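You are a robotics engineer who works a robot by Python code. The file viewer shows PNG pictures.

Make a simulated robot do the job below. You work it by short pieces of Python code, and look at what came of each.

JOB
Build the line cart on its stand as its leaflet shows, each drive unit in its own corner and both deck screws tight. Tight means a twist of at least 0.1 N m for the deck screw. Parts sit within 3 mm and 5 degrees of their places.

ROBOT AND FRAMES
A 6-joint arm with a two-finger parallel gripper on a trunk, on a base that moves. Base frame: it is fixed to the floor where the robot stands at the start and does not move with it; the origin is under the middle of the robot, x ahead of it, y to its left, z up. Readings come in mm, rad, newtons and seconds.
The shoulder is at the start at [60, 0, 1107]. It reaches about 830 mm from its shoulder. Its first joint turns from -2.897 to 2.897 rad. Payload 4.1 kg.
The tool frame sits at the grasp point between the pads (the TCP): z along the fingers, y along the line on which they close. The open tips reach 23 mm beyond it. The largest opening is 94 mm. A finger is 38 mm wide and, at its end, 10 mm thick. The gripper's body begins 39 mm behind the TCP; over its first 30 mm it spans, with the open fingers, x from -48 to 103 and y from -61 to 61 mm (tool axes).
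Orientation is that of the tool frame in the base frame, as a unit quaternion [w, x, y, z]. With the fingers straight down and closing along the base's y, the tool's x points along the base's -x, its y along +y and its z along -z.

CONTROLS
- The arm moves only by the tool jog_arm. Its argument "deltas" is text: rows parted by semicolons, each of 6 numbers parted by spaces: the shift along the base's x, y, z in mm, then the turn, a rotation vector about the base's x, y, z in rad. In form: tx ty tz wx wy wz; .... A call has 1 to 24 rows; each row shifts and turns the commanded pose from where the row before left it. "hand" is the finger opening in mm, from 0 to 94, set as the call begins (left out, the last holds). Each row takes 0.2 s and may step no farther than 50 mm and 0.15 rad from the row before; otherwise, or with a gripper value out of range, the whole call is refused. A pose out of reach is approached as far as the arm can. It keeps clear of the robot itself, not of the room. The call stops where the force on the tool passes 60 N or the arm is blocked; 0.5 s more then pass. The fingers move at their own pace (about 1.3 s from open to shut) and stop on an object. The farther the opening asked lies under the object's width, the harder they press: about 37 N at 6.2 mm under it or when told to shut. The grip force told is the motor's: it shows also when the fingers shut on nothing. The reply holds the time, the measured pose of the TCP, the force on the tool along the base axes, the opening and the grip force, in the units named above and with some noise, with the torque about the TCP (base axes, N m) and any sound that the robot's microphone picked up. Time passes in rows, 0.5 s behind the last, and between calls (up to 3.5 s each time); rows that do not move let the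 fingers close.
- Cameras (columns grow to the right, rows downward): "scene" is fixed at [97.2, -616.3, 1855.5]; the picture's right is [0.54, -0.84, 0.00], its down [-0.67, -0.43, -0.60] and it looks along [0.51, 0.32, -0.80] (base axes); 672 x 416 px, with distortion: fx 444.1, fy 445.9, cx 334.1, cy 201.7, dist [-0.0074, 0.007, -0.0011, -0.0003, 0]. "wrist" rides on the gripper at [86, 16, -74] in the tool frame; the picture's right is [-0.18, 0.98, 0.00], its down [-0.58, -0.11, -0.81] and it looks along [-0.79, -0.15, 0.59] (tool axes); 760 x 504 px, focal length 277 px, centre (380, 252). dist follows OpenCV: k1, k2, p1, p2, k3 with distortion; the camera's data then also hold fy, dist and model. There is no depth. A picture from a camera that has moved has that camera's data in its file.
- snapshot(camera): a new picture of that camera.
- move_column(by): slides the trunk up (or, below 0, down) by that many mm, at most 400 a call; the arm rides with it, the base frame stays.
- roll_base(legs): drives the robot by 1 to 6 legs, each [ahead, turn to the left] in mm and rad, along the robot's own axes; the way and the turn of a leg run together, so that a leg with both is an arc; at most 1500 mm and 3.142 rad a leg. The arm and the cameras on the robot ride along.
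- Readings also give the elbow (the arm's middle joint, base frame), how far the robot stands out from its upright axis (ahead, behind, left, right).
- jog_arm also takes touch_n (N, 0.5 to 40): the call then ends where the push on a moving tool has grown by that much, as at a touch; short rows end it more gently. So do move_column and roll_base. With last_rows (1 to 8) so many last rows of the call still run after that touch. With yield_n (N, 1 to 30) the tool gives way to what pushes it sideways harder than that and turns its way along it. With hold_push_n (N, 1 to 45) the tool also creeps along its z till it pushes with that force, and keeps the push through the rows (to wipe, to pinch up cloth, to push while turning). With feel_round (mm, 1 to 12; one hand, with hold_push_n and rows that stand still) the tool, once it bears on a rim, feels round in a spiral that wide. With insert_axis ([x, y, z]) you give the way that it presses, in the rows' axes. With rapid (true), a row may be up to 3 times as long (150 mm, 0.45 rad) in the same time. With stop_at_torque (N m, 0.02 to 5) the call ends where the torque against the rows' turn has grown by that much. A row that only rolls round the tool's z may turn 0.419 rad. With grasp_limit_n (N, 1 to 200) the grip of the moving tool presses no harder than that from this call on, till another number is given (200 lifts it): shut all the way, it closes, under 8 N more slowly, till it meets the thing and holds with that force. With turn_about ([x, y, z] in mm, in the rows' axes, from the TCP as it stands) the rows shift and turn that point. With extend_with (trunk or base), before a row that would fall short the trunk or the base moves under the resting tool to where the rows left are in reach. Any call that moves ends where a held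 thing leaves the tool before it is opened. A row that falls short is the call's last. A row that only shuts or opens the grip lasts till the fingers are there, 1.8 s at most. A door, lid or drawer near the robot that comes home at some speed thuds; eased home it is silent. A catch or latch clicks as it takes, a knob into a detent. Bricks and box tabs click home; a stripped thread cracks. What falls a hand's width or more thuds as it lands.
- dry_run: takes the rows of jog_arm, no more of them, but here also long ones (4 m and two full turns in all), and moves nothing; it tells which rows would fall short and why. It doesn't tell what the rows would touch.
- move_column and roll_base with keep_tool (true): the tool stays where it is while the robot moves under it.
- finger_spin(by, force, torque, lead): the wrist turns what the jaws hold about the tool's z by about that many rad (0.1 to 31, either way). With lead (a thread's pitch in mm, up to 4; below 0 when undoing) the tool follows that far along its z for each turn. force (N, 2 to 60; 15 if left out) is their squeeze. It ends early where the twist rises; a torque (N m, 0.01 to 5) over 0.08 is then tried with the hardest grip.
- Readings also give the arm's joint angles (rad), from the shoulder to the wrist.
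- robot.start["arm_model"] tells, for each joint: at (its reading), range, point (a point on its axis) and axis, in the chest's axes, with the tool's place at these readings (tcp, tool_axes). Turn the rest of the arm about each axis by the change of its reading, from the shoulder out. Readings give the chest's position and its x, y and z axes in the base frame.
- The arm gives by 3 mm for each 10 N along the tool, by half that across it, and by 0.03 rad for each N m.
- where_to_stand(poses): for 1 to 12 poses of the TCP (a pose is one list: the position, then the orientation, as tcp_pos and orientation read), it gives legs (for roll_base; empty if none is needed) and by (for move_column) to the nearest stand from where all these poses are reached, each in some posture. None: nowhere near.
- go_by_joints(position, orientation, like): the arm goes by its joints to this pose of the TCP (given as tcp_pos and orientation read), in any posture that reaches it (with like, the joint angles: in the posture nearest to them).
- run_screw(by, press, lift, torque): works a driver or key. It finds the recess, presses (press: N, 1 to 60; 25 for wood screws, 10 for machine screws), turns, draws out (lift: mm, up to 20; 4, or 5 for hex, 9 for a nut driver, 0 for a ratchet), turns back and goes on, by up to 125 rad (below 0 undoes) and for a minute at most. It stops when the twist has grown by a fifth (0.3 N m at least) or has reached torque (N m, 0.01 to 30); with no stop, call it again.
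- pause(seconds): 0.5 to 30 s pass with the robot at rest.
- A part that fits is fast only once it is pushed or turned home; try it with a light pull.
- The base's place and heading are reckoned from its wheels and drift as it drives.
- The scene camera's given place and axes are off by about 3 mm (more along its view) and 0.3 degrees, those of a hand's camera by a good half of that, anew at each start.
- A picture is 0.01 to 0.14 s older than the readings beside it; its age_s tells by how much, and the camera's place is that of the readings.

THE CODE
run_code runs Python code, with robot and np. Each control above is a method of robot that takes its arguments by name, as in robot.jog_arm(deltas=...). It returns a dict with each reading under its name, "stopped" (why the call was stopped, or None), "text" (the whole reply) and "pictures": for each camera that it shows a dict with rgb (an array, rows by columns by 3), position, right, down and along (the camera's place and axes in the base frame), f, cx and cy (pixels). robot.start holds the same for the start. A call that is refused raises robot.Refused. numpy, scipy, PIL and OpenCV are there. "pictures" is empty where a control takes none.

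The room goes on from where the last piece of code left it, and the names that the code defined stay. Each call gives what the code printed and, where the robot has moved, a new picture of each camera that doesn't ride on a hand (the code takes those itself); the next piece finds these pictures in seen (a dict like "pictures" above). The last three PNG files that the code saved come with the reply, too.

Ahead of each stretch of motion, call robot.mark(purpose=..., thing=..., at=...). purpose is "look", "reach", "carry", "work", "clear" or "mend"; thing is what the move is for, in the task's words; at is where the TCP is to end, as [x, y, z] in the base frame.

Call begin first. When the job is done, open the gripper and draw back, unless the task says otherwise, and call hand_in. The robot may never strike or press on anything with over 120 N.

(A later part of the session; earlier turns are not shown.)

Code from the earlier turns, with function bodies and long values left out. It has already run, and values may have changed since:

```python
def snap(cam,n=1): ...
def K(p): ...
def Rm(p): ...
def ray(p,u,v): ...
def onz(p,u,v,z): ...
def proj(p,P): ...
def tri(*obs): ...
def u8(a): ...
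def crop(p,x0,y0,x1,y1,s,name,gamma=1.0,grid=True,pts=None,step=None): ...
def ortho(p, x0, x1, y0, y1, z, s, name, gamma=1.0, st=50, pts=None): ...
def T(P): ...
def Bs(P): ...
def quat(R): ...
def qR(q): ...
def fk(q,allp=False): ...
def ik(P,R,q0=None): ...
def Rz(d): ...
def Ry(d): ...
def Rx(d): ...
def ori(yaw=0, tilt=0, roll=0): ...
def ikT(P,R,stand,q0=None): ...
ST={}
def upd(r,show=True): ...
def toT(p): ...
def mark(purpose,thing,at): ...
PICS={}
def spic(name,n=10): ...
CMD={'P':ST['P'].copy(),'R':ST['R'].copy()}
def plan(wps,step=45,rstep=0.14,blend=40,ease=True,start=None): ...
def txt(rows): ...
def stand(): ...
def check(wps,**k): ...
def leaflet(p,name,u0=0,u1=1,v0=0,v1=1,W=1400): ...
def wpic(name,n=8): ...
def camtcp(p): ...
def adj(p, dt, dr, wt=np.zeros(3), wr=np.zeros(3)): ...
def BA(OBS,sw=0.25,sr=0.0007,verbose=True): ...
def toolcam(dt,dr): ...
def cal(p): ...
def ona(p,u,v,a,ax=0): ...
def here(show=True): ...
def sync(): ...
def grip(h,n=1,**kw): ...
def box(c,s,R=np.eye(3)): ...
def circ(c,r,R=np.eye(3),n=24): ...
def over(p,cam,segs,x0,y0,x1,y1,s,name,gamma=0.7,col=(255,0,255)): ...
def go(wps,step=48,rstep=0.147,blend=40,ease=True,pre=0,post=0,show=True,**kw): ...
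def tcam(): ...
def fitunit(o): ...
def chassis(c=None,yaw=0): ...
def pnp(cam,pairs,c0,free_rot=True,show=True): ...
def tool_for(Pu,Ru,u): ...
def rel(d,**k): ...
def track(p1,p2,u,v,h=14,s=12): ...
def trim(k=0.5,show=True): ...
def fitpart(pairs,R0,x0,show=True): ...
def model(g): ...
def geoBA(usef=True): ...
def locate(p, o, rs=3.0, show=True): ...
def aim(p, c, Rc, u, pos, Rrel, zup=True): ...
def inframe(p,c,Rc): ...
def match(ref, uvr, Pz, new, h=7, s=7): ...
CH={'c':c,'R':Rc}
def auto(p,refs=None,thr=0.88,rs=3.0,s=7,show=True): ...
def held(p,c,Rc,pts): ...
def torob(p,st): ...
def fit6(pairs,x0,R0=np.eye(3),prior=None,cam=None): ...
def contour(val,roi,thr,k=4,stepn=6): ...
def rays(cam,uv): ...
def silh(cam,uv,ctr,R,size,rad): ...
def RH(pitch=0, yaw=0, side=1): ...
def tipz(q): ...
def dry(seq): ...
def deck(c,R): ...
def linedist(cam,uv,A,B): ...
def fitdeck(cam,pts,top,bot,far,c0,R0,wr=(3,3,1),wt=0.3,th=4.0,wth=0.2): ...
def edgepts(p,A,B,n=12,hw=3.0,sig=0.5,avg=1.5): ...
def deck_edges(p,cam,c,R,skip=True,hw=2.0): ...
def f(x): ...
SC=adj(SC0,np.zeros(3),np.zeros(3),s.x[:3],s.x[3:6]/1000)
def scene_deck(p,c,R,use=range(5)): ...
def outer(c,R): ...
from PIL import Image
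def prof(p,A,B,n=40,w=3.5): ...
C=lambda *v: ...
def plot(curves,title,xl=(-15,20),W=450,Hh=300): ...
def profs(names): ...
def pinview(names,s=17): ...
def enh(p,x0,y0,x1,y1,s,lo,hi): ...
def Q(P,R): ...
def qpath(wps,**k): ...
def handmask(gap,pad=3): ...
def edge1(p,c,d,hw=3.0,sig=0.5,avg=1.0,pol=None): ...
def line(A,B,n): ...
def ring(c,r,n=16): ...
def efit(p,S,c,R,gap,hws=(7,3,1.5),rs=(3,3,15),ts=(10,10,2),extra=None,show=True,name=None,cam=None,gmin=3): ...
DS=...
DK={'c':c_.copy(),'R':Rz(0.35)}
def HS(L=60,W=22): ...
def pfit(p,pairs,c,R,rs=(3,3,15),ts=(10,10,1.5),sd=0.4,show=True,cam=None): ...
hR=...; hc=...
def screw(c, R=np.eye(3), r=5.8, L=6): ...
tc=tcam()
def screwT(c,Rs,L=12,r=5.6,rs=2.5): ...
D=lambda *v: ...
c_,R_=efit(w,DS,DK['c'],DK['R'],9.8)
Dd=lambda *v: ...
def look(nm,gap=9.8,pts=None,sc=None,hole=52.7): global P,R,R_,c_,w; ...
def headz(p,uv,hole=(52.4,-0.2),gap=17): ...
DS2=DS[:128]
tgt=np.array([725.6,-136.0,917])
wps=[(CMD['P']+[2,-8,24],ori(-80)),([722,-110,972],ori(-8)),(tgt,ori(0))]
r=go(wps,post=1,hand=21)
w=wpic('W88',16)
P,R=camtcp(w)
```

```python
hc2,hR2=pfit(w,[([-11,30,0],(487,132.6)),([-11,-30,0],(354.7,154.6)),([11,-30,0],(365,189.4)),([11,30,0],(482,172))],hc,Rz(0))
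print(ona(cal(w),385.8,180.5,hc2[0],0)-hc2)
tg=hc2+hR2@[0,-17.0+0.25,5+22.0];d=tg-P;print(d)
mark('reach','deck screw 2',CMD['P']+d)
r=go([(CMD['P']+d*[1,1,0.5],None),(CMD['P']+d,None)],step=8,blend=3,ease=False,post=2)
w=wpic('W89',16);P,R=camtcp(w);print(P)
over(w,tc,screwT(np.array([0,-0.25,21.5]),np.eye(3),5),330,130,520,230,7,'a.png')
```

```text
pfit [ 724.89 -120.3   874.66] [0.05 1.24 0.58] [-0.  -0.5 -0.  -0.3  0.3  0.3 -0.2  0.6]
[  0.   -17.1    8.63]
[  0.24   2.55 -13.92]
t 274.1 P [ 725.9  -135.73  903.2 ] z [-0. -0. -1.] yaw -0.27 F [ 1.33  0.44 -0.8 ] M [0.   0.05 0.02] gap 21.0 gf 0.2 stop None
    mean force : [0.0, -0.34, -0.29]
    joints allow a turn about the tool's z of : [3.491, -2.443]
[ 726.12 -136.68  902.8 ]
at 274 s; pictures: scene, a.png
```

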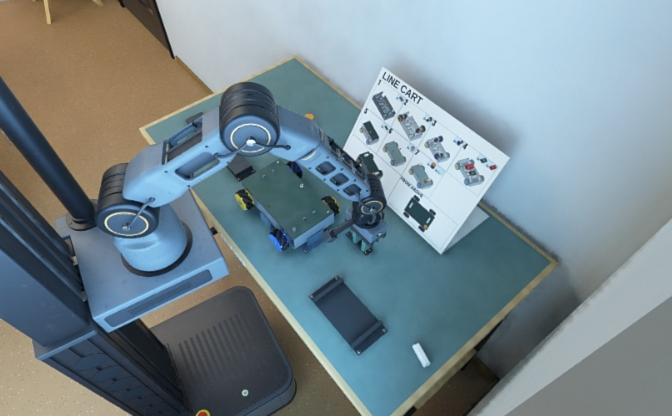

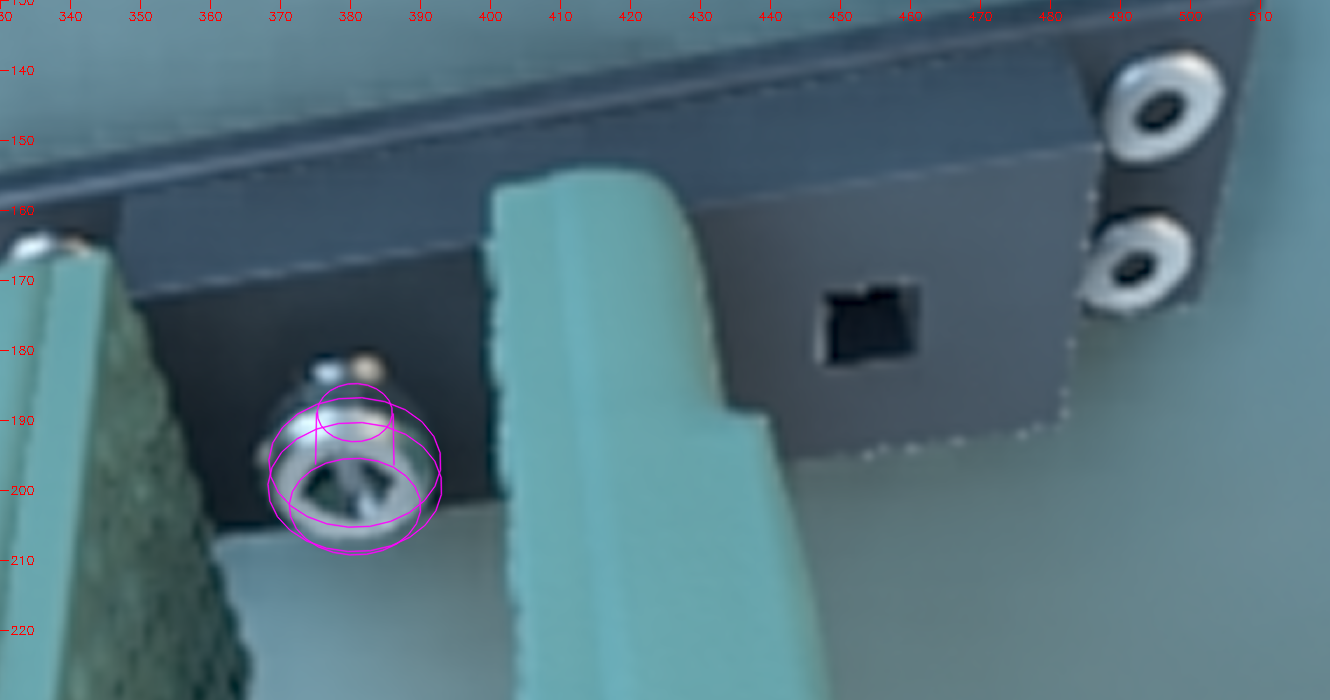

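```python
mark('reach','deck screw 2',CMD['P'])
r=go([(CMD['P']+[-0.5,-0.1,-0.6],None)],ease=False,post=4,hand=0,grasp_limit_n=20)
w=wpic('W90');P,R=camtcp(w);print(P)
crop(w,330,130,520,230,7,'a.png',0.7)
if 7<r['finger_gap']<13:
    mark('carry','deck screw 2',CMD['P']+[0,0,24])
    r=rel([0,0,24],step=12,ease=False)
    w=wpic('W91',24);P,R=camtcp(w);print(P)
    ims=[]
    for c0 in([0,-0.25,21.5],None):
        over(w,tc,screwT(np.array(c0),np.eye(3),10) if c0 else [],364,168,396,216,16,'b.png',0.6);ims.append(np.array(Image.open('b.png')))
    Image.fromarray(np.hstack(ims)).save('b.png')
```

```text
t 276.1 P [ 726.09 -135.35  903.  ] z [-0. -0. -1.] yaw -0.27 F [-0.95 -0.31  2.5 ] M [-0.01 -0.01 -0.02] gap 9.8 gf 20.9 stop None
    mean force : [-0.27, 0.31, 2.5]
    joints allow a turn about the tool's z of : [3.491, -2.443]
[ 725.38 -135.39  902.71]
t 277.2 P [ 723.91 -134.17  925.8 ] z [-0. -0. -1.] yaw -0.27 F [-0.22  0.35 -0.3 ] M [ 0.01  0.03 -0.01] gap 9.8 gf 20.8 stop None
    joints allow a turn about the tool's z of : [3.491, -2.443]
[ 724.26 -134.77  926.63]
at 277 s; pictures: scene, a.png, b.png
```

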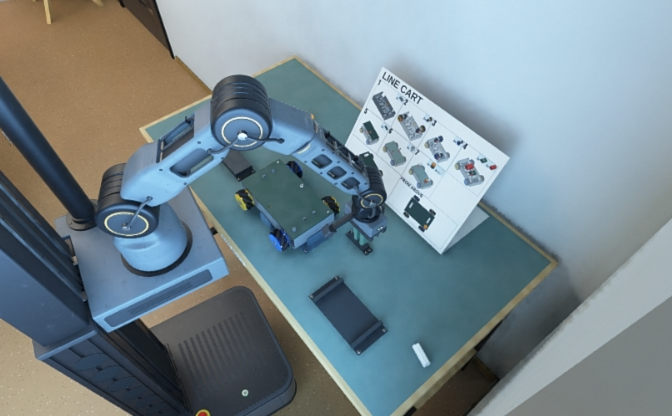

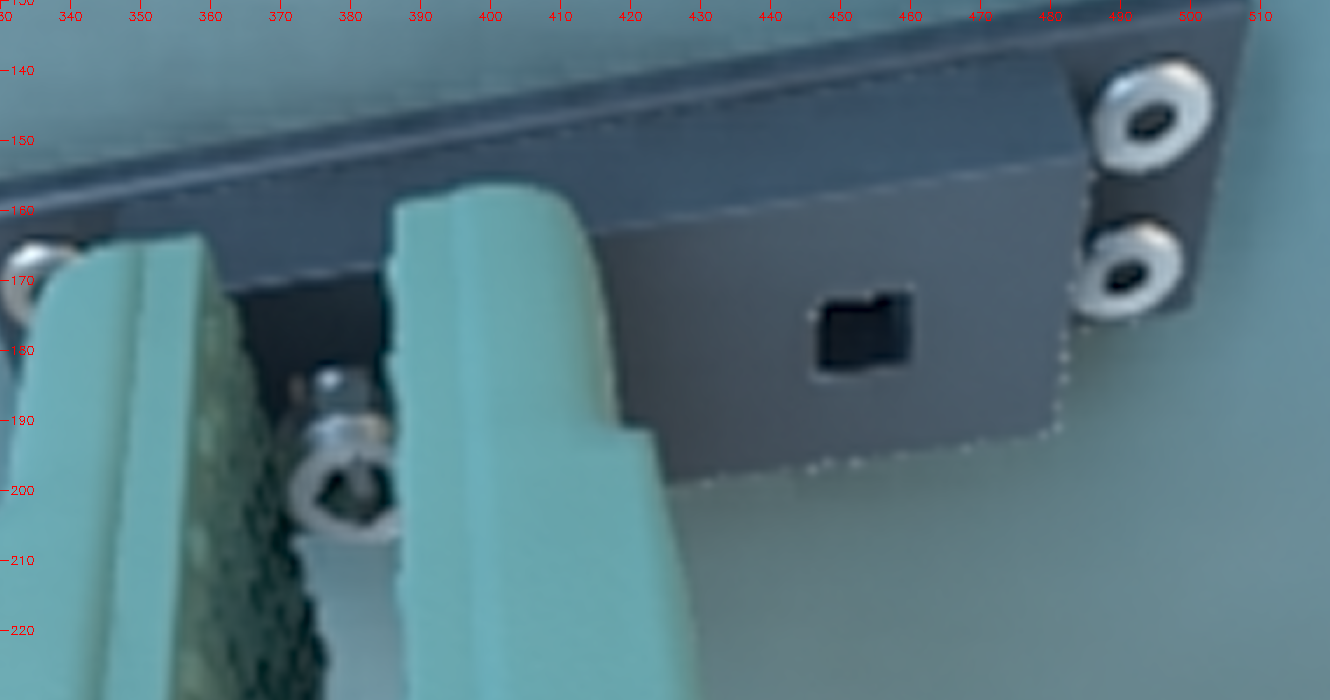

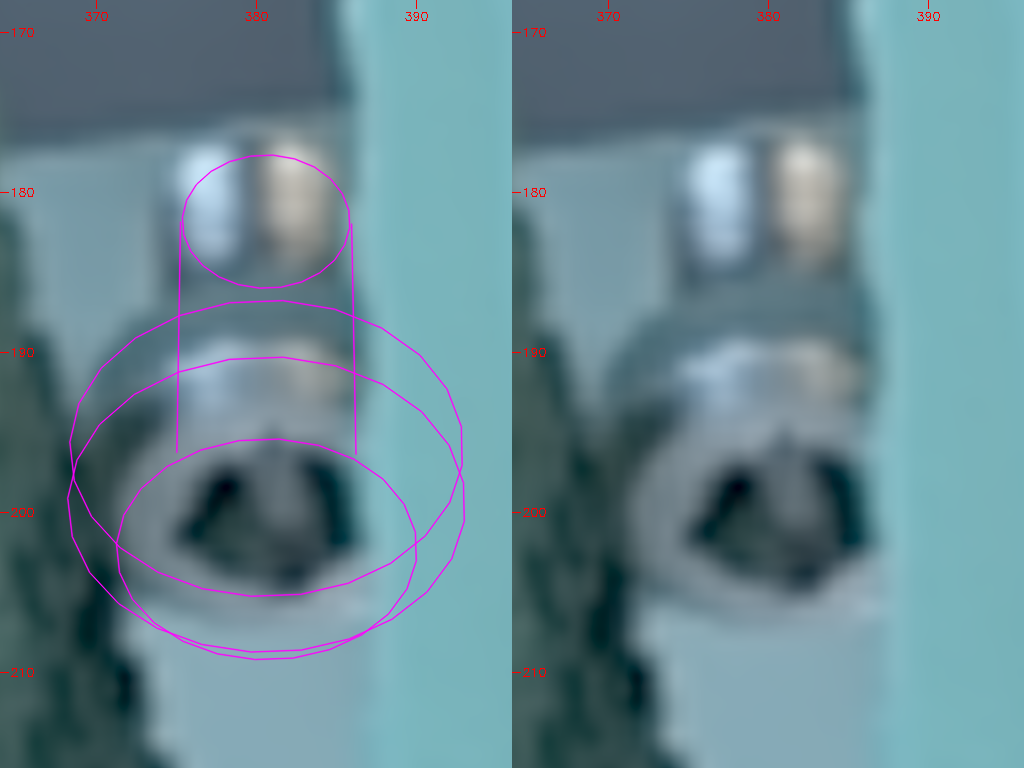

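```python
print(onz(tc,381,200,18.5),onz(tc,379.7,180.4,32.5))
ut=onz(tc,379.7,180.4,32.5);Ri=ori(0)@Rx(-1.5)
DK={'c':np.array([641.1,81.5,929.2]),'R':Rz(0.05)}
tg=D(-52.7,0,6.5)-Ri@ut
wps=[(CMD['P']+[-5,10,56],None),(tg+[12,-20,14],Ri),(tg,Ri)]
check(wps);dry(wps)
mark('carry','deck screw 2',D(-52.7,0,-5)-Ri@ut)
r=go(wps,post=2)
sc2=screwT(np.array([0.5,-0.25,22.5]),Rx(2.5),10)
look('W92',pts={'tip':ut},sc=sc2,hole=-52.7)
over(w,cal(w),deck(c_,R_),0,0,760,300,1.8,'b.png')
```

```text
[ 0.52  0.01 18.5 ] [ 0.14 -0.66 32.5 ]
rows 8 maxerr 0.0 qmin [-0.04  0.28  0.    1.71 -0.    0.38 -0.52] qmax [ 0.36  0.74  0.    2.47  0.07  0.71 -0.18] qend [-0.04  0.3   0.    2.47  0.07  0.38 -0.18]
every row is in reach
t 279.2 P [586.25  79.68 969.2 ] z [ 0.    0.03 -1.  ] yaw -0.26 F [ 0.19 -0.57  0.4 ] M [-0.02 -0.01  0.03] gap 9.8 gf 20.9 stop None
    mean force : [0.0, 0.63, -0.76]
    joints allow a turn about the tool's z of : [3.142, -2.793]
fit [637.61  80.61 930.99] rot mrad [ 1.63 -1.89  4.36] n 106 med 0.18 out 24
TCP in deck [-50.85  -0.51  39.9 ] tip [-50.95  -0.4    7.4 ]
at 279 s; pictures: scene, a.png, b.png
```

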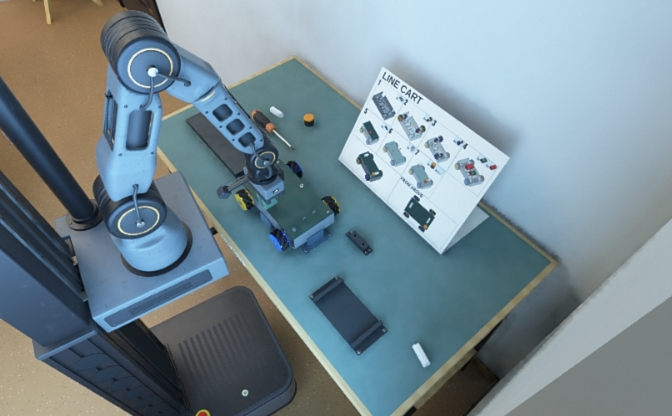

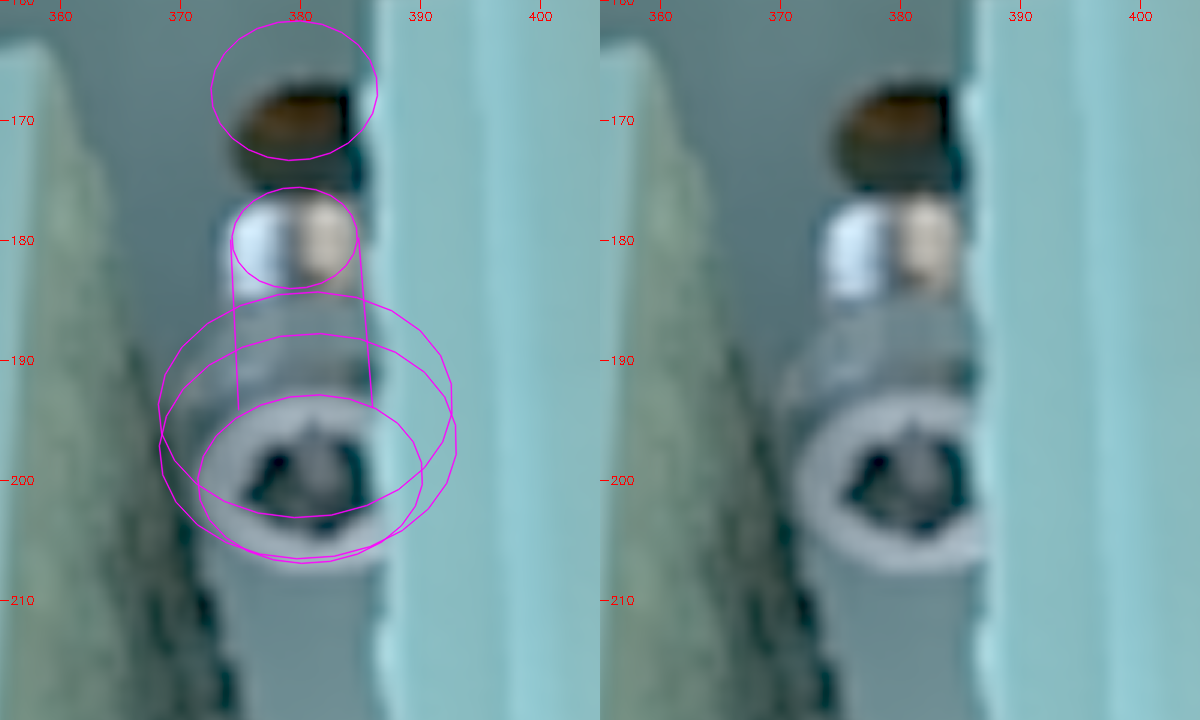

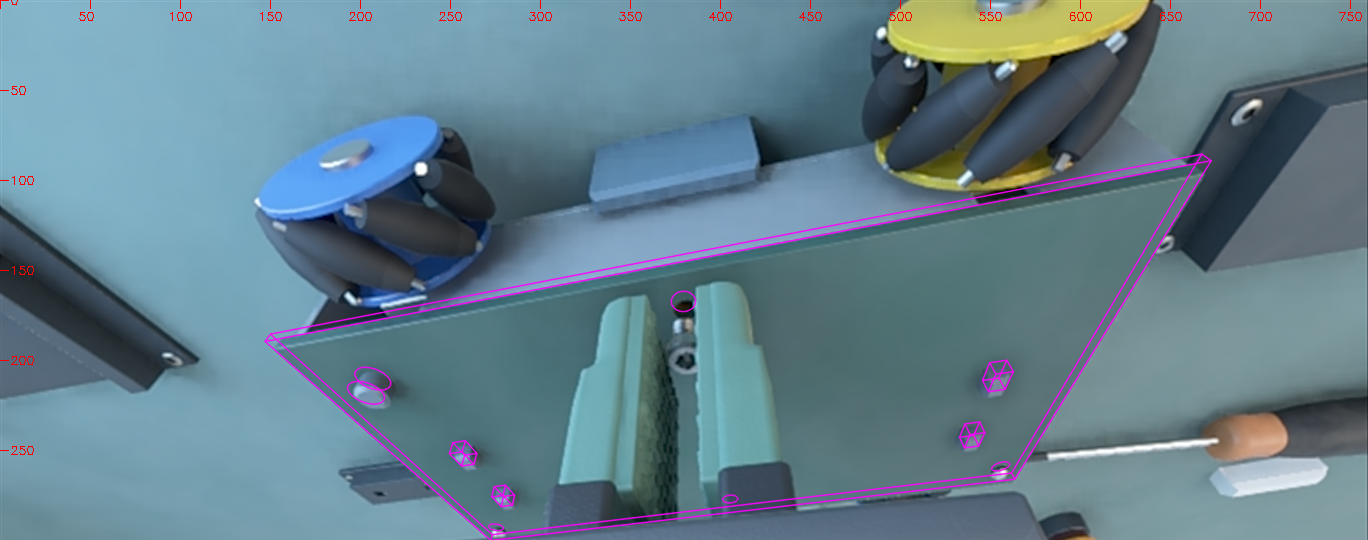

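```python
def DSv(p,th=5.0,holes=()):
    cp=DK['R'].T@(cal(p)['position']-DK['c'])
    S=line([64.7,-116,-th*(cp[0]>64.7)],[64.7,116,-th*(cp[0]>64.7)],40)+line([-62,-120,-th*(cp[1]<-120)],[62,-120,-th*(cp[1]<-120)],24)+line([-62,120,-th*(cp[1]>120)],[62,120,-th*(cp[1]>120)],24)+line([-64.7,-116,-th*(cp[0]<-64.7)],[-64.7,116,-th*(cp[0]<-64.7)],40)
    for h in holes: S+=ring([h,0,0],3.4)
    return S
for th in(4,5,6):
    c_,R_=efit(w,DSv(w,th),DK['c'],DK['R'],9.8,ts=(10,10,4),hws=(7,3,2,1.5))
    cm=inframe(w,c_,R_)
    print(th,'tip',R_.T@(P+R@ut-c_),'hole near rim',onz(cm,381,166.7,0),'right rim',onz(cm,373.7,172.5,0))
c_,R_=efit(w,DSv(w,5),DK['c'],DK['R'],9.8,ts=(10,10,4),hws=(7,3,2,1.5))
over(w,cal(w),box(c_+R_@[0,0,-2.5],[129.4,240,5],R_)+deck(c_,R_)[12:],140,130,400,310,5,'a.png')
over(w,cal(w),box(c_+R_@[0,0,-2.5],[129.4,240,5],R_)+deck(c_,R_)[12:],440,80,700,280,5,'b.png')
```

```text
fit [640.11  80.63 931.01] rot mrad [ 1.33 -1.76  3.91] n 95 med 0.14 out 9
4 tip [-53.45  -0.44   7.38] hole near rim [-55.57   0.8    0.  ] right rim [-52.96  -3.4    0.  ]
fit [640.72  80.84 930.97] rot mrad [-0.34 -0.36  2.84] n 93 med 0.1 out 2
5 tip [-54.07  -0.72   7.34] hole near rim [-56.21   0.53  -0.  ] right rim [-53.6   -3.66   0.  ]
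fit [641.35  81.05 930.92] rot mrad [-1.79  0.7   2.35] n 92 med 0.07 out 3
6 tip [-54.71  -0.96   7.33] hole near rim [-56.85   0.3    0.  ] right rim [-54.24  -3.9   -0.  ]
fit [640.72  80.84 930.97] rot mrad [-0.34 -0.36  2.84] n 93 med 0.1 out 2
at 279 s; pictures: a.png, b.png
```

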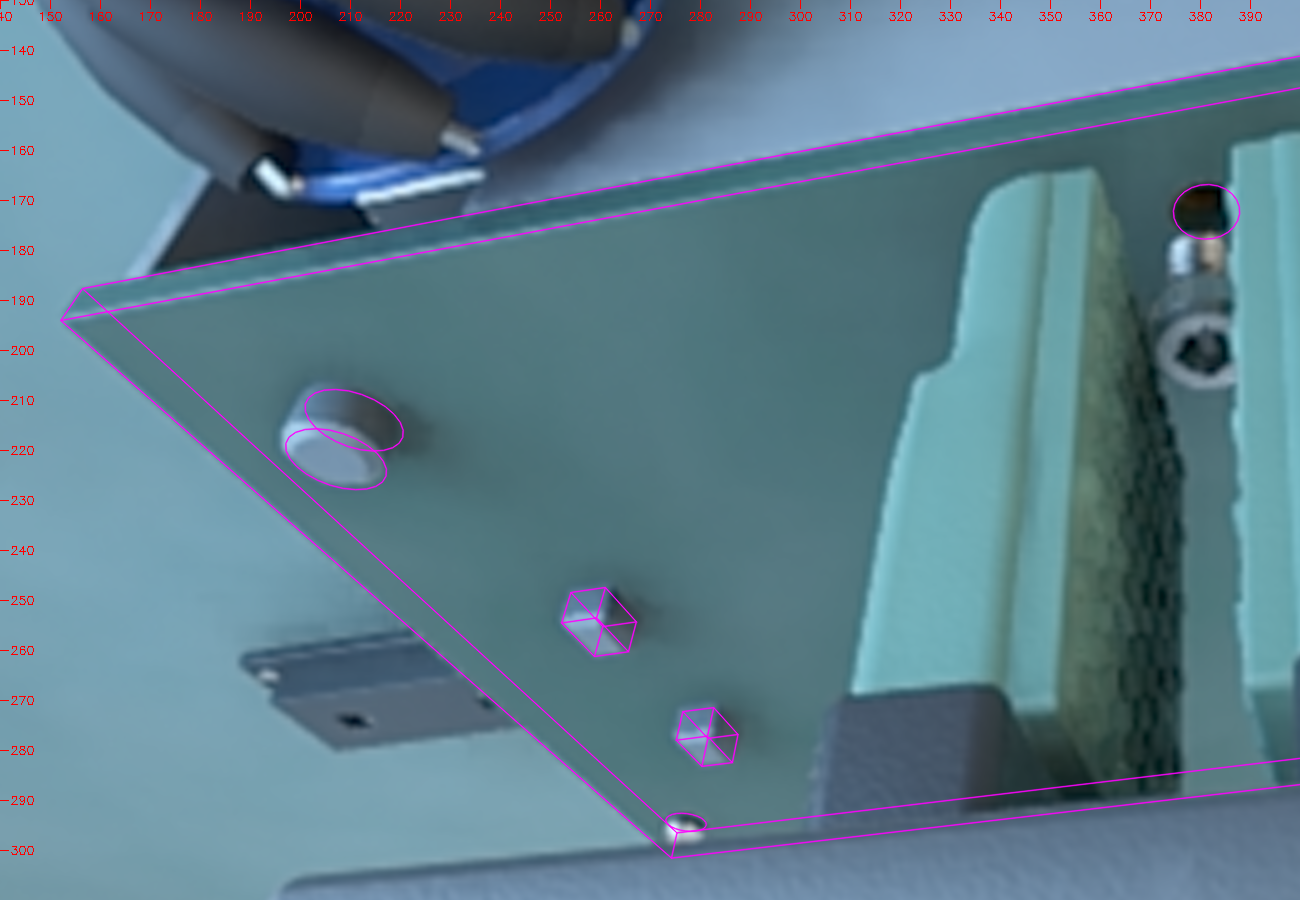

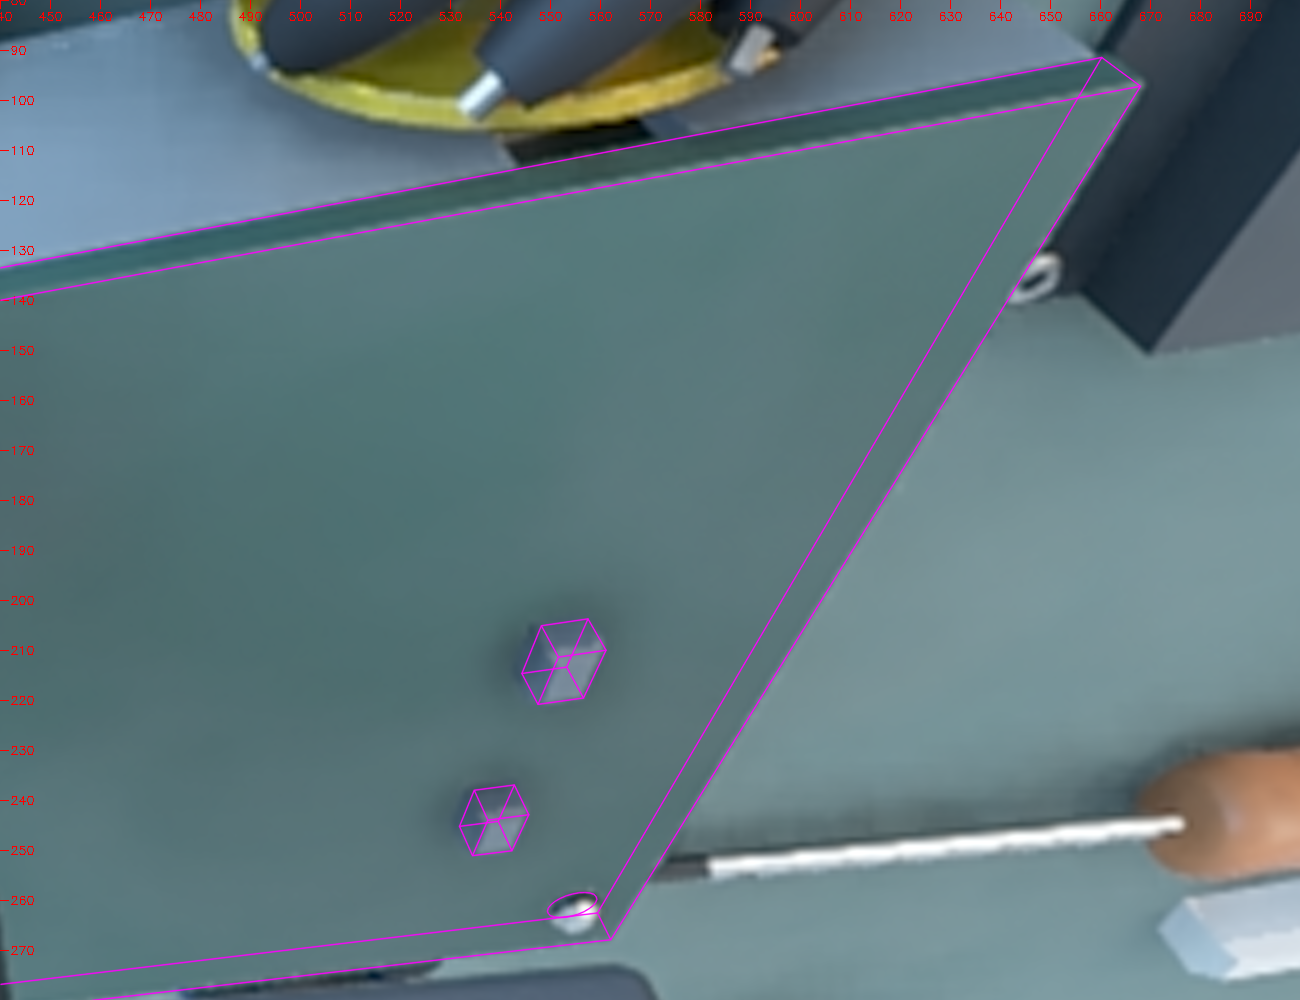

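```python
def look(nm,gap=9.8,pts=None,sc=None,hole=52.7):
    global w,P,R,c_,R_
    w=wpic(nm,16);P,R=camtcp(w)
    c_,R_=efit(w,DSv(w),DK['c'],DK['R'],gap,ts=(10,10,4),hws=(7,3,2,1.5))
    print('TCP in deck',R_.T@(P-c_),*[f'{k} {R_.T@(P+R@np.array(v)-c_)}' for k,v in (pts or {}).items()])
    S=circ(c_+R_@[hole,0,0],3.4)+[(P+R@a,P+R@b) for a,b in (sc or [])]
    over(w,cal(w),S,355,160,405,220,12,'a.png',0.5);i1=np.array(Image.open('a.png'))
    i2=crop(w,355,160,405,220,12,'a.png',0.5);Image.fromarray(np.hstack([i1,i2])).save('a.png')
DK={'c':np.array([641.0,81.0,929.4]),'R':Rz(0.17)}
P0=CMD['P'].copy()
mark('carry','deck screw 2',P0+[1.4,0.5,-12.5])
r=go([(P0+[1.4,0.5,-5.3],None)],step=2.7,ease=False,post=1)
look('W93',pts={'tip':ut},sc=sc2,hole=-52.8)
t=R_.T@(P+R@ut-c_);d=np.array([-52.7,-0.15,-5.4])-t;print(d)
if np.linalg.norm(d[:2])<1.5 and t[2]>0.3:
    P0=CMD['P'].copy();d[:2]*=0.7
    r=go([(P0+[d[0],d[1],-0.8],None),(P0+d,None)],step=1.7,blend=0,ease=False,touch_n=4,post=2)
    look('W94',pts={'tip':ut},sc=sc2,hole=-52.8)
```

```text
t 280.1 P [588.62  79.83 963.1 ] z [ 0.    0.03 -1.  ] yaw -0.38 F [0.57 0.82 0.  ] M [ 0.01  0.   -0.04] gap 9.8 gf 20.5 stop None
    joints allow a turn about the tool's z of : [3.142, -2.793]
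fit [641.79  81.02 929.51] rot mrad [-1.14 -0.08  5.54] n 83 med 0.07 out 3
TCP in deck [-51.43  -1.28  33.19] tip [-51.53  -1.04   0.69]
[-1.17  0.89 -6.09]
t 281.1 P [588.21  80.12 962.9 ] z [ 0.    0.03 -1.  ] yaw -0.38 F [-0.1  -0.66  0.5 ] M [0.03 0.02 0.01] gap 9.8 gf 20.5 stop stopped in row 2: the force on the tool changed by as much as was asked; the commanded pose now lies on the row's line, as far along as the tool got
    joints allow a turn about the tool's z of : [3.142, -2.793]
    stopped in row 2 : the force on the tool changed by as much as was asked; the commanded pose now lies on the row's line, as far along as the tool got
fit [641.74  81.18 929.43] rot mrad [-2.02  0.89  4.76] n 83 med 0.1 out 2
TCP in deck [-51.79  -1.21  32.97] tip [-51.84  -0.95   0.46]
at 281 s; pictures: scene, a.png
```

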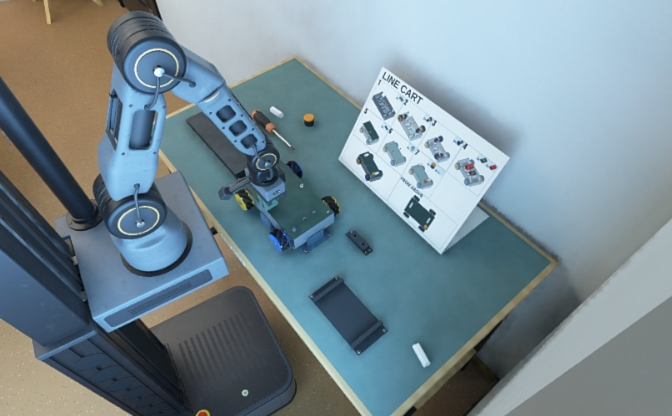

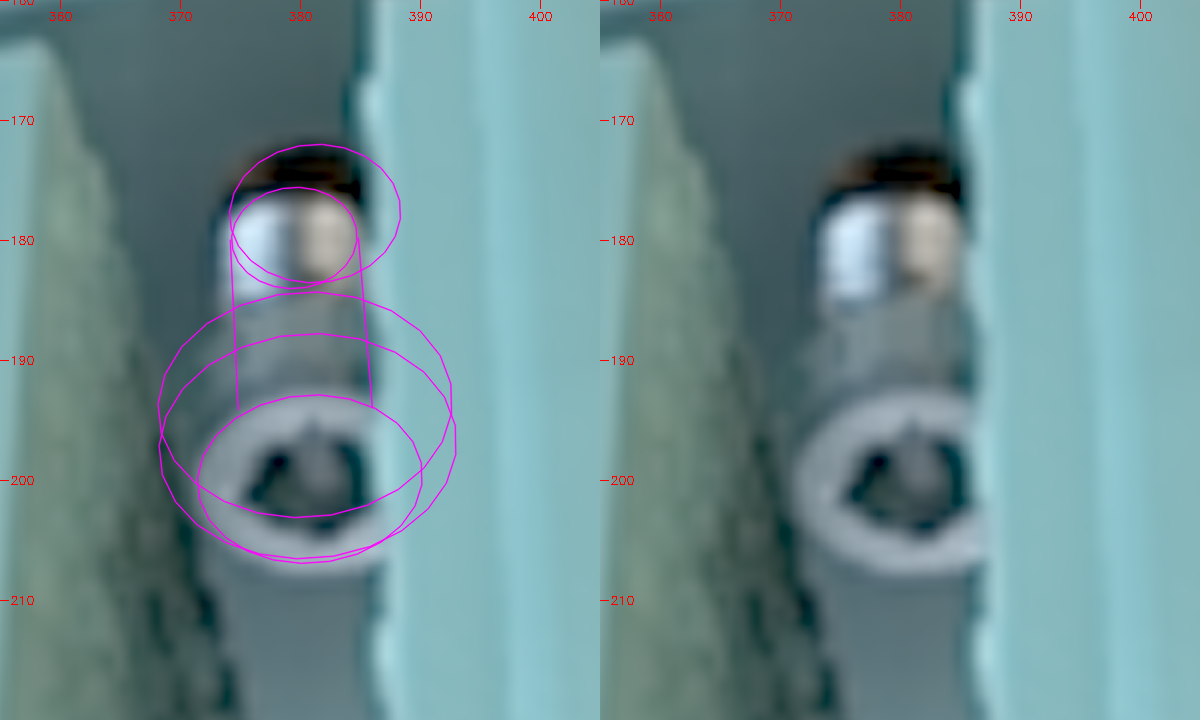

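```python
ut=onz(tc,379.7,180.4,32.9)
P0=CMD['P'].copy()
mark('carry','deck screw 2',P0+[-1.2,0.85,-5.5])
r=go([(P0+[-1.2,0.85,0.3],None),(P0+[-1.2,0.85,-5.6],None)],step=1.3,blend=0,ease=False,touch_n=4.5,post=2)
look('W95',pts={'tip':ut},sc=sc2,hole=-52.8)
```

```text
t 282.6 P [587.9   82.02 959.3 ] z [ 0.    0.03 -1.  ] yaw -0.38 F [-0.06  0.51 -1.3 ] M [0.01 0.01 0.01] gap 9.8 gf 20.1 stop stopped in row 5: the force on the tool passed its limit at 85 N (the readings are from after the stop); the commanded pose is now the measured one
    joints allow a turn about the tool's z of : [3.142, -2.793]
    stops so far : 1, the hardest at 85 N
    stopped in row 5 : the force on the tool passed its limit at 85 N (the readings are from after the stop); the commanded pose is now the measured one
fit [640.57  81.04 928.39] rot mrad [-1.17  0.88 -0.71] n 78 med 0.08 out 7
TCP in deck [-52.62  -0.72  30.07] tip [-52.38  -0.57  -2.84]
at 283 s; hardest force stop 85 N; pictures: scene, a.png
```

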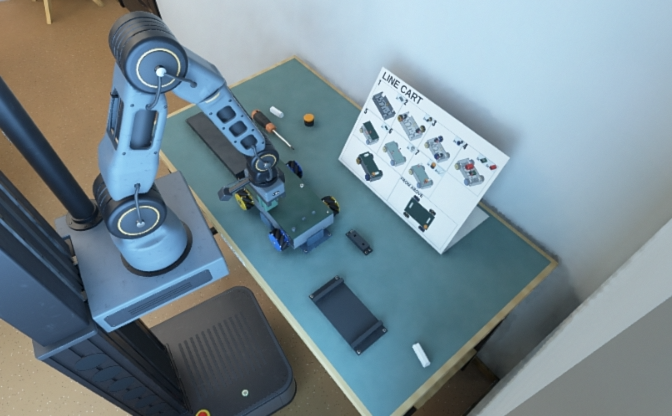

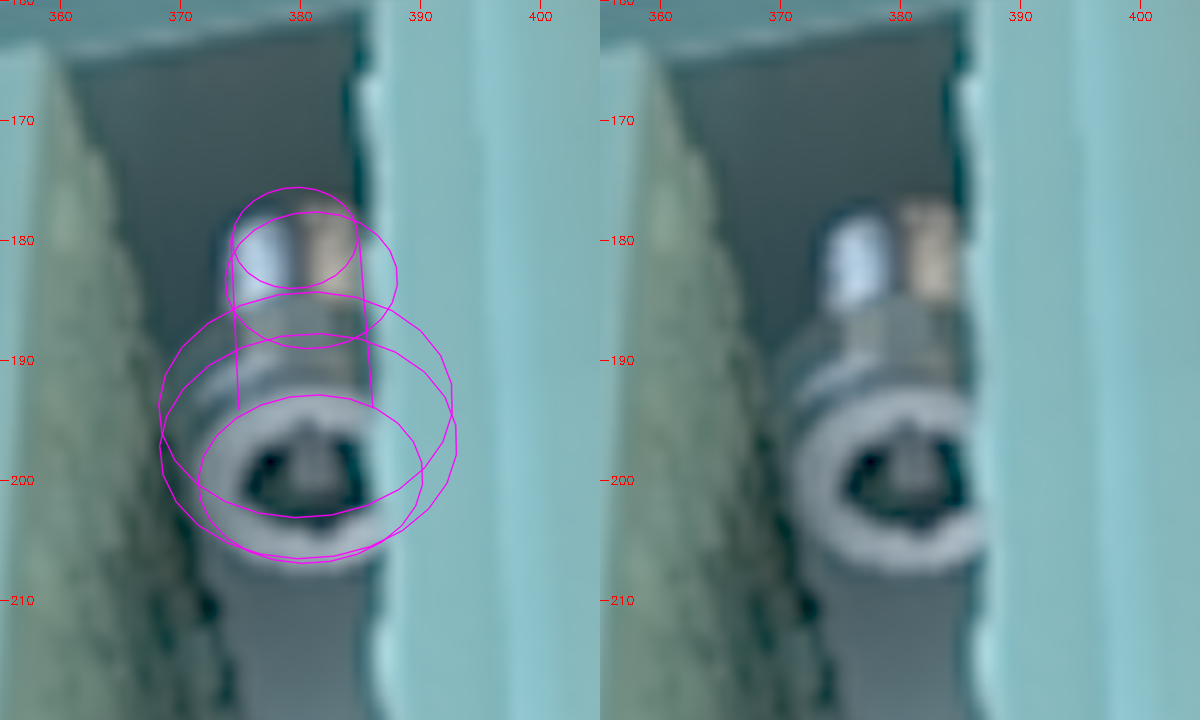

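```python
print(r['text'])
over(w,cal(w),box(c_+R_@[0,0,-2.5],[129.4,240,5],R_),0,0,760,320,1.8,'a.png')
s=spic('S16',20);q=proj(SC,CH['c'])
crop(s,q[0]-110,q[1]-70,q[0]+70,q[1]+60,7,'c.png',0.8)
ims=[crop(PICS[n],364,168,396,216,12,'b.png',0.6) for n in('W94','W95','W83')]
Image.fromarray(np.hstack(ims)).save('b.png')
```

```text
t: 282.6
tcp_pos: [584.2, -105.2, 959.3]
orientation: [0.003, 0.161, 0.987, 0.014]
contact_force: [0.1, 0.5, -1.3]
moment: [0.01, 0.01, 0.01]
finger_gap: 9.8
gripper_force: 20.1
joint angles: [-0.044, 0.328, 0.0, 2.473, 0.077, 0.342, -0.182]
elbow: [447.2, -46.9, 1440.4]
joints allow a turn about the tool's z of: [3.142, -2.793]
trunk travel left (down, up): [-588.0, 2.0]
robot x, y, heading: [276.6, 32.9, -0.477]
stands out: [391.0, 262.0, 272.0, 268.0]
chest position: [272.8, 35.3, 1157.5]
chest axes: [[0.8896, -0.4568, 0.0], [0.4568, 0.8896, -0.0001], [0.0, 0.0001, 1.0]]
stops so far: 1, the hardest at 85 N
stopped in row 5: the force on the tool passed its limit at 85 N (the readings are from after the stop); the commanded pose is now the measured one
at 283 s; pictures: a.png, c.png, b.png
```

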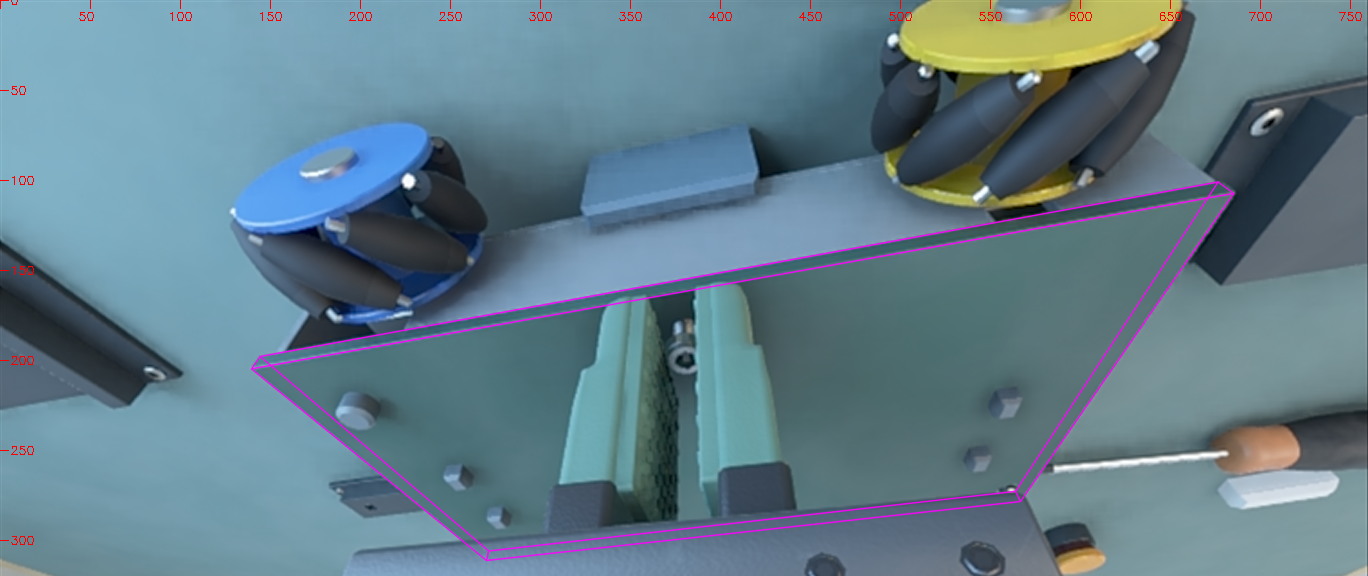

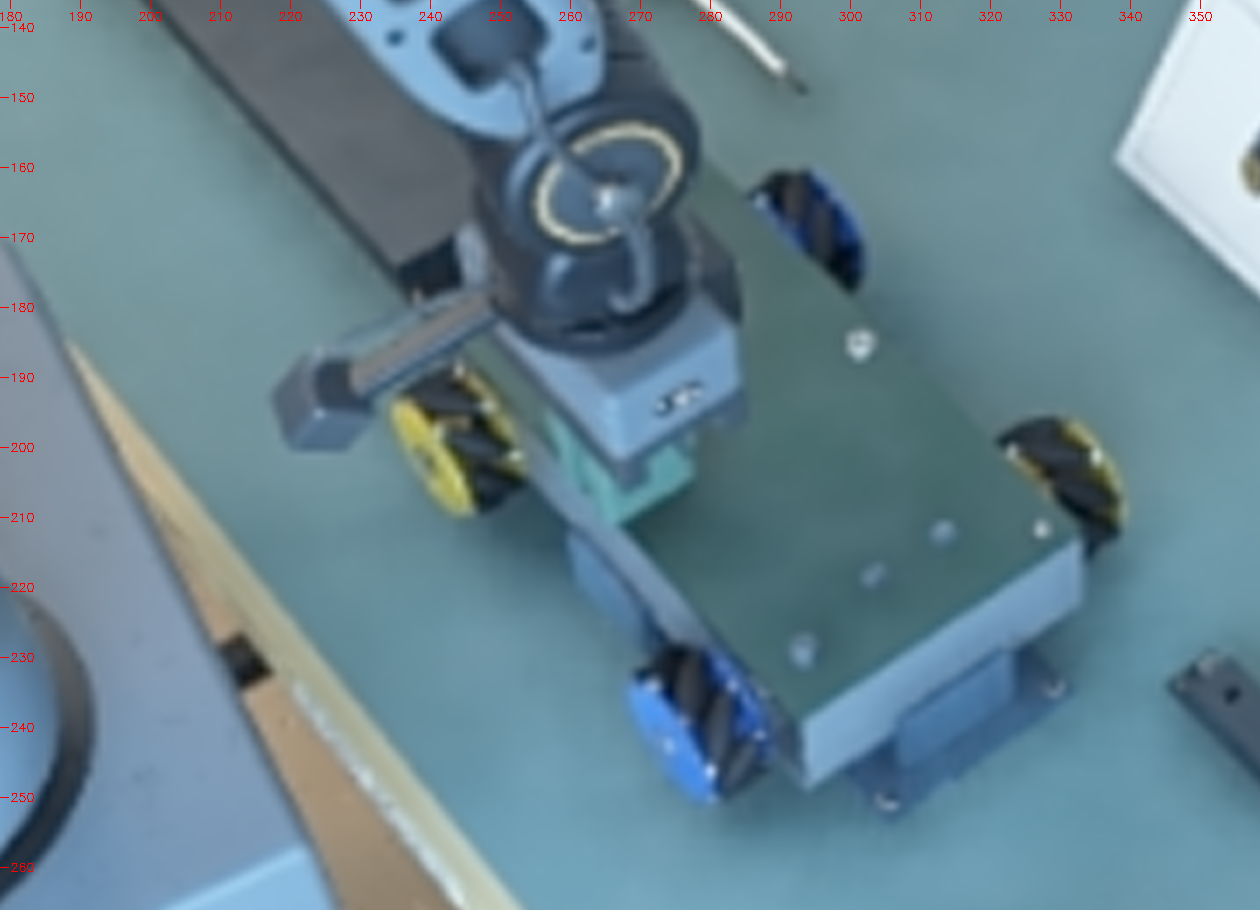

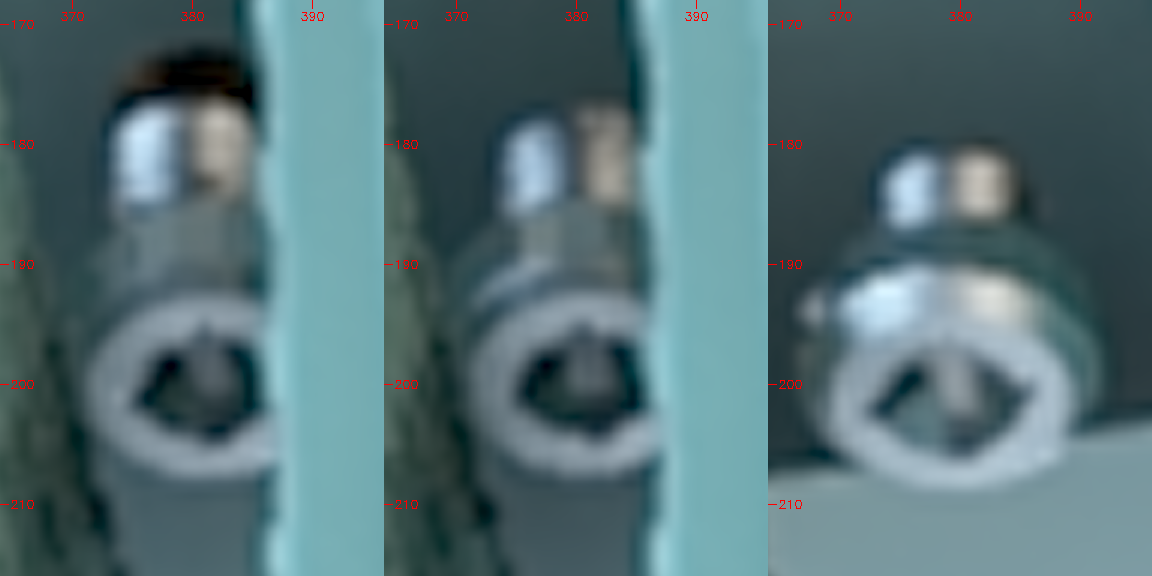

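```python
mark('reach','deck screw 2',CMD['P']+[0,0.7,-1.0])
r=go([(CMD['P']+[-0.1,0.7,-1.0],ori(0))],step=0.7,ease=False,pre=3,post=1,hand=19)
look('W96',gap=19,hole=-52.8)
ims=[crop(PICS[n],364,168,396,216,12,'b.png',0.6) for n in('W95','W96','W84')]
Image.fromarray(np.hstack(ims)).save('b.png')
```

```text
t 284.2 P [587.97  81.83 957.5 ] z [ 0.  0. -1.] yaw 0.2 F [ 0.7   0.44 -0.2 ] M [ 0.02 -0.02  0.02] gap 18.7 gf 0.1 stop None
    joints allow a turn about the tool's z of : [3.142, -2.793]
    stops so far : 1, the hardest at 85 N
fit [641.36  81.3  929.57] rot mrad [-1.36  0.95 -2.01] n 76 med 0.11 out 6
TCP in deck [-52.64  -0.29  28.73]
at 284 s; pictures: scene, a.png, b.png
```

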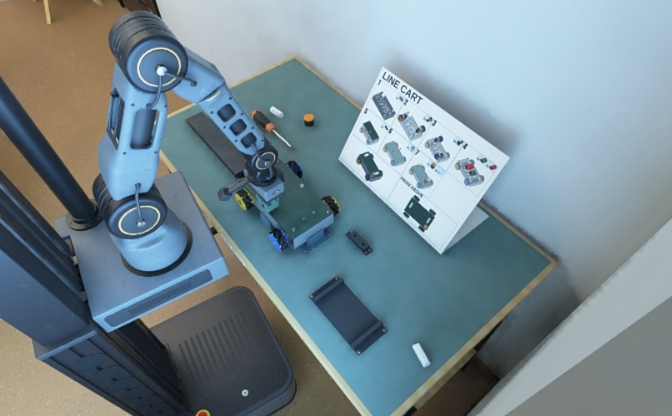

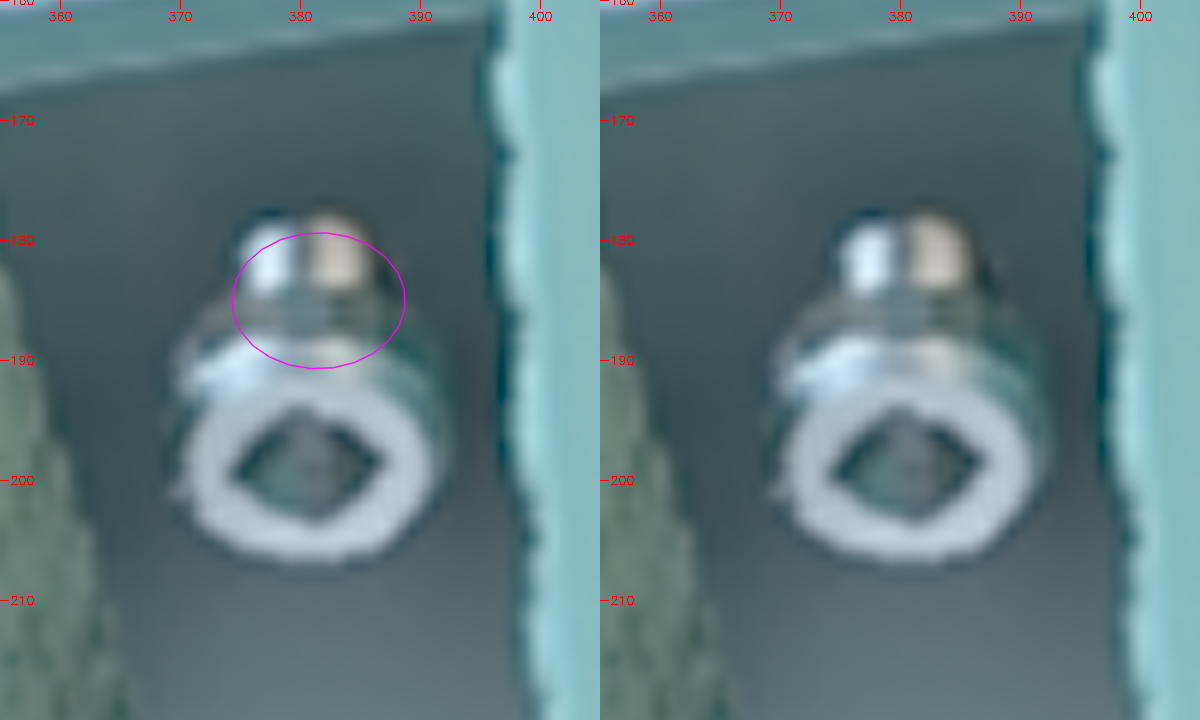

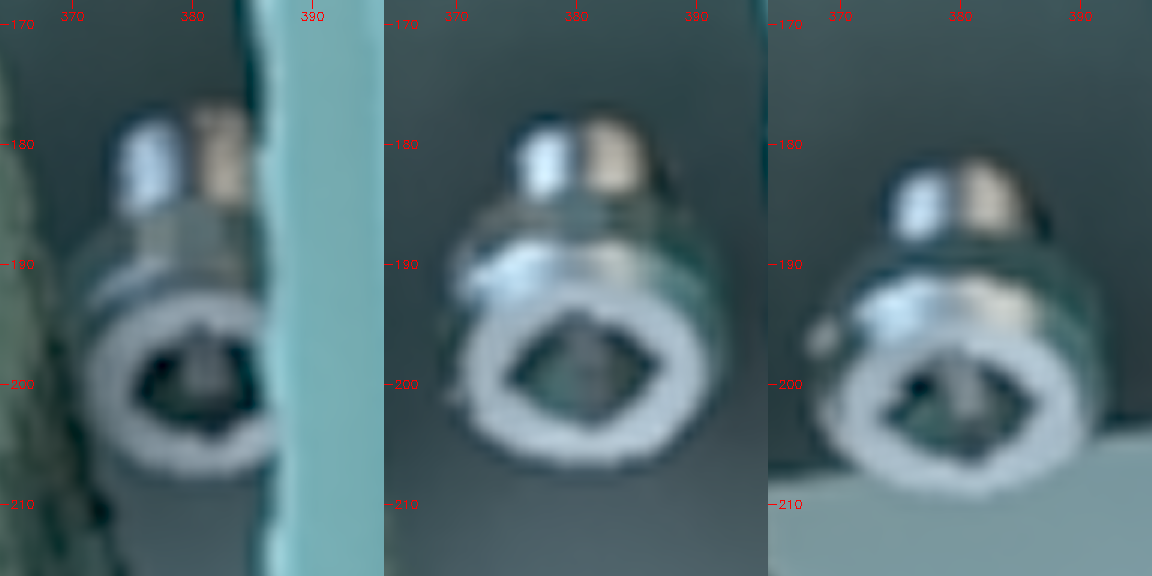

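```python
mark('work','deck screw 2',CMD['P']+[0,0,-4.5])
r=upd(robot.finger_spin(by=22.5,force=15,torque=0.2,lead=0.9))
print(r['text'].split('chest axes')[1]);print(r['joint angles'])
sync()
look('W97',gap=r['finger_gap'],hole=-52.8)
over(w,cal(w),box(c_+R_@[0,0,-2.5],[129.4,240,5],R_)+deck(c_,R_)[12:],0,0,760,420,1.8,'b.png')
```

```text
t 334.9 P [587.02  81.83 955.2 ] z [ 0.01 -0.   -1.  ] yaw -30.01 F [0.1  0.03 0.6 ] M [-0.04 -0.01  0.01] gap 17.7 gf 0.0 stop None
    mean force : [0.03, -0.27, 0.31]
    stops so far : 1, the hardest at 85 N
    fingers rolled : 22.497
    strokes : 9
: [[0.8896, -0.4568, 0.0], [0.4568, 0.8896, -0.0001], [0.0, 0.0001, 1.0]]
stops so far: 1, the hardest at 85 N
fingers rolled: 22.497
strokes: 9
[-0.061, 0.339, 0.0, 2.482, 0.002, 0.309, 0.424]
fit [640.84  81.93 929.9 ] rot mrad [ 1.59 -0.84 -2.35] n 72 med 0.1 out 1
TCP in deck [-52.96  -0.15  25.53]
at 335 s; pictures: scene, a.png, b.png
```

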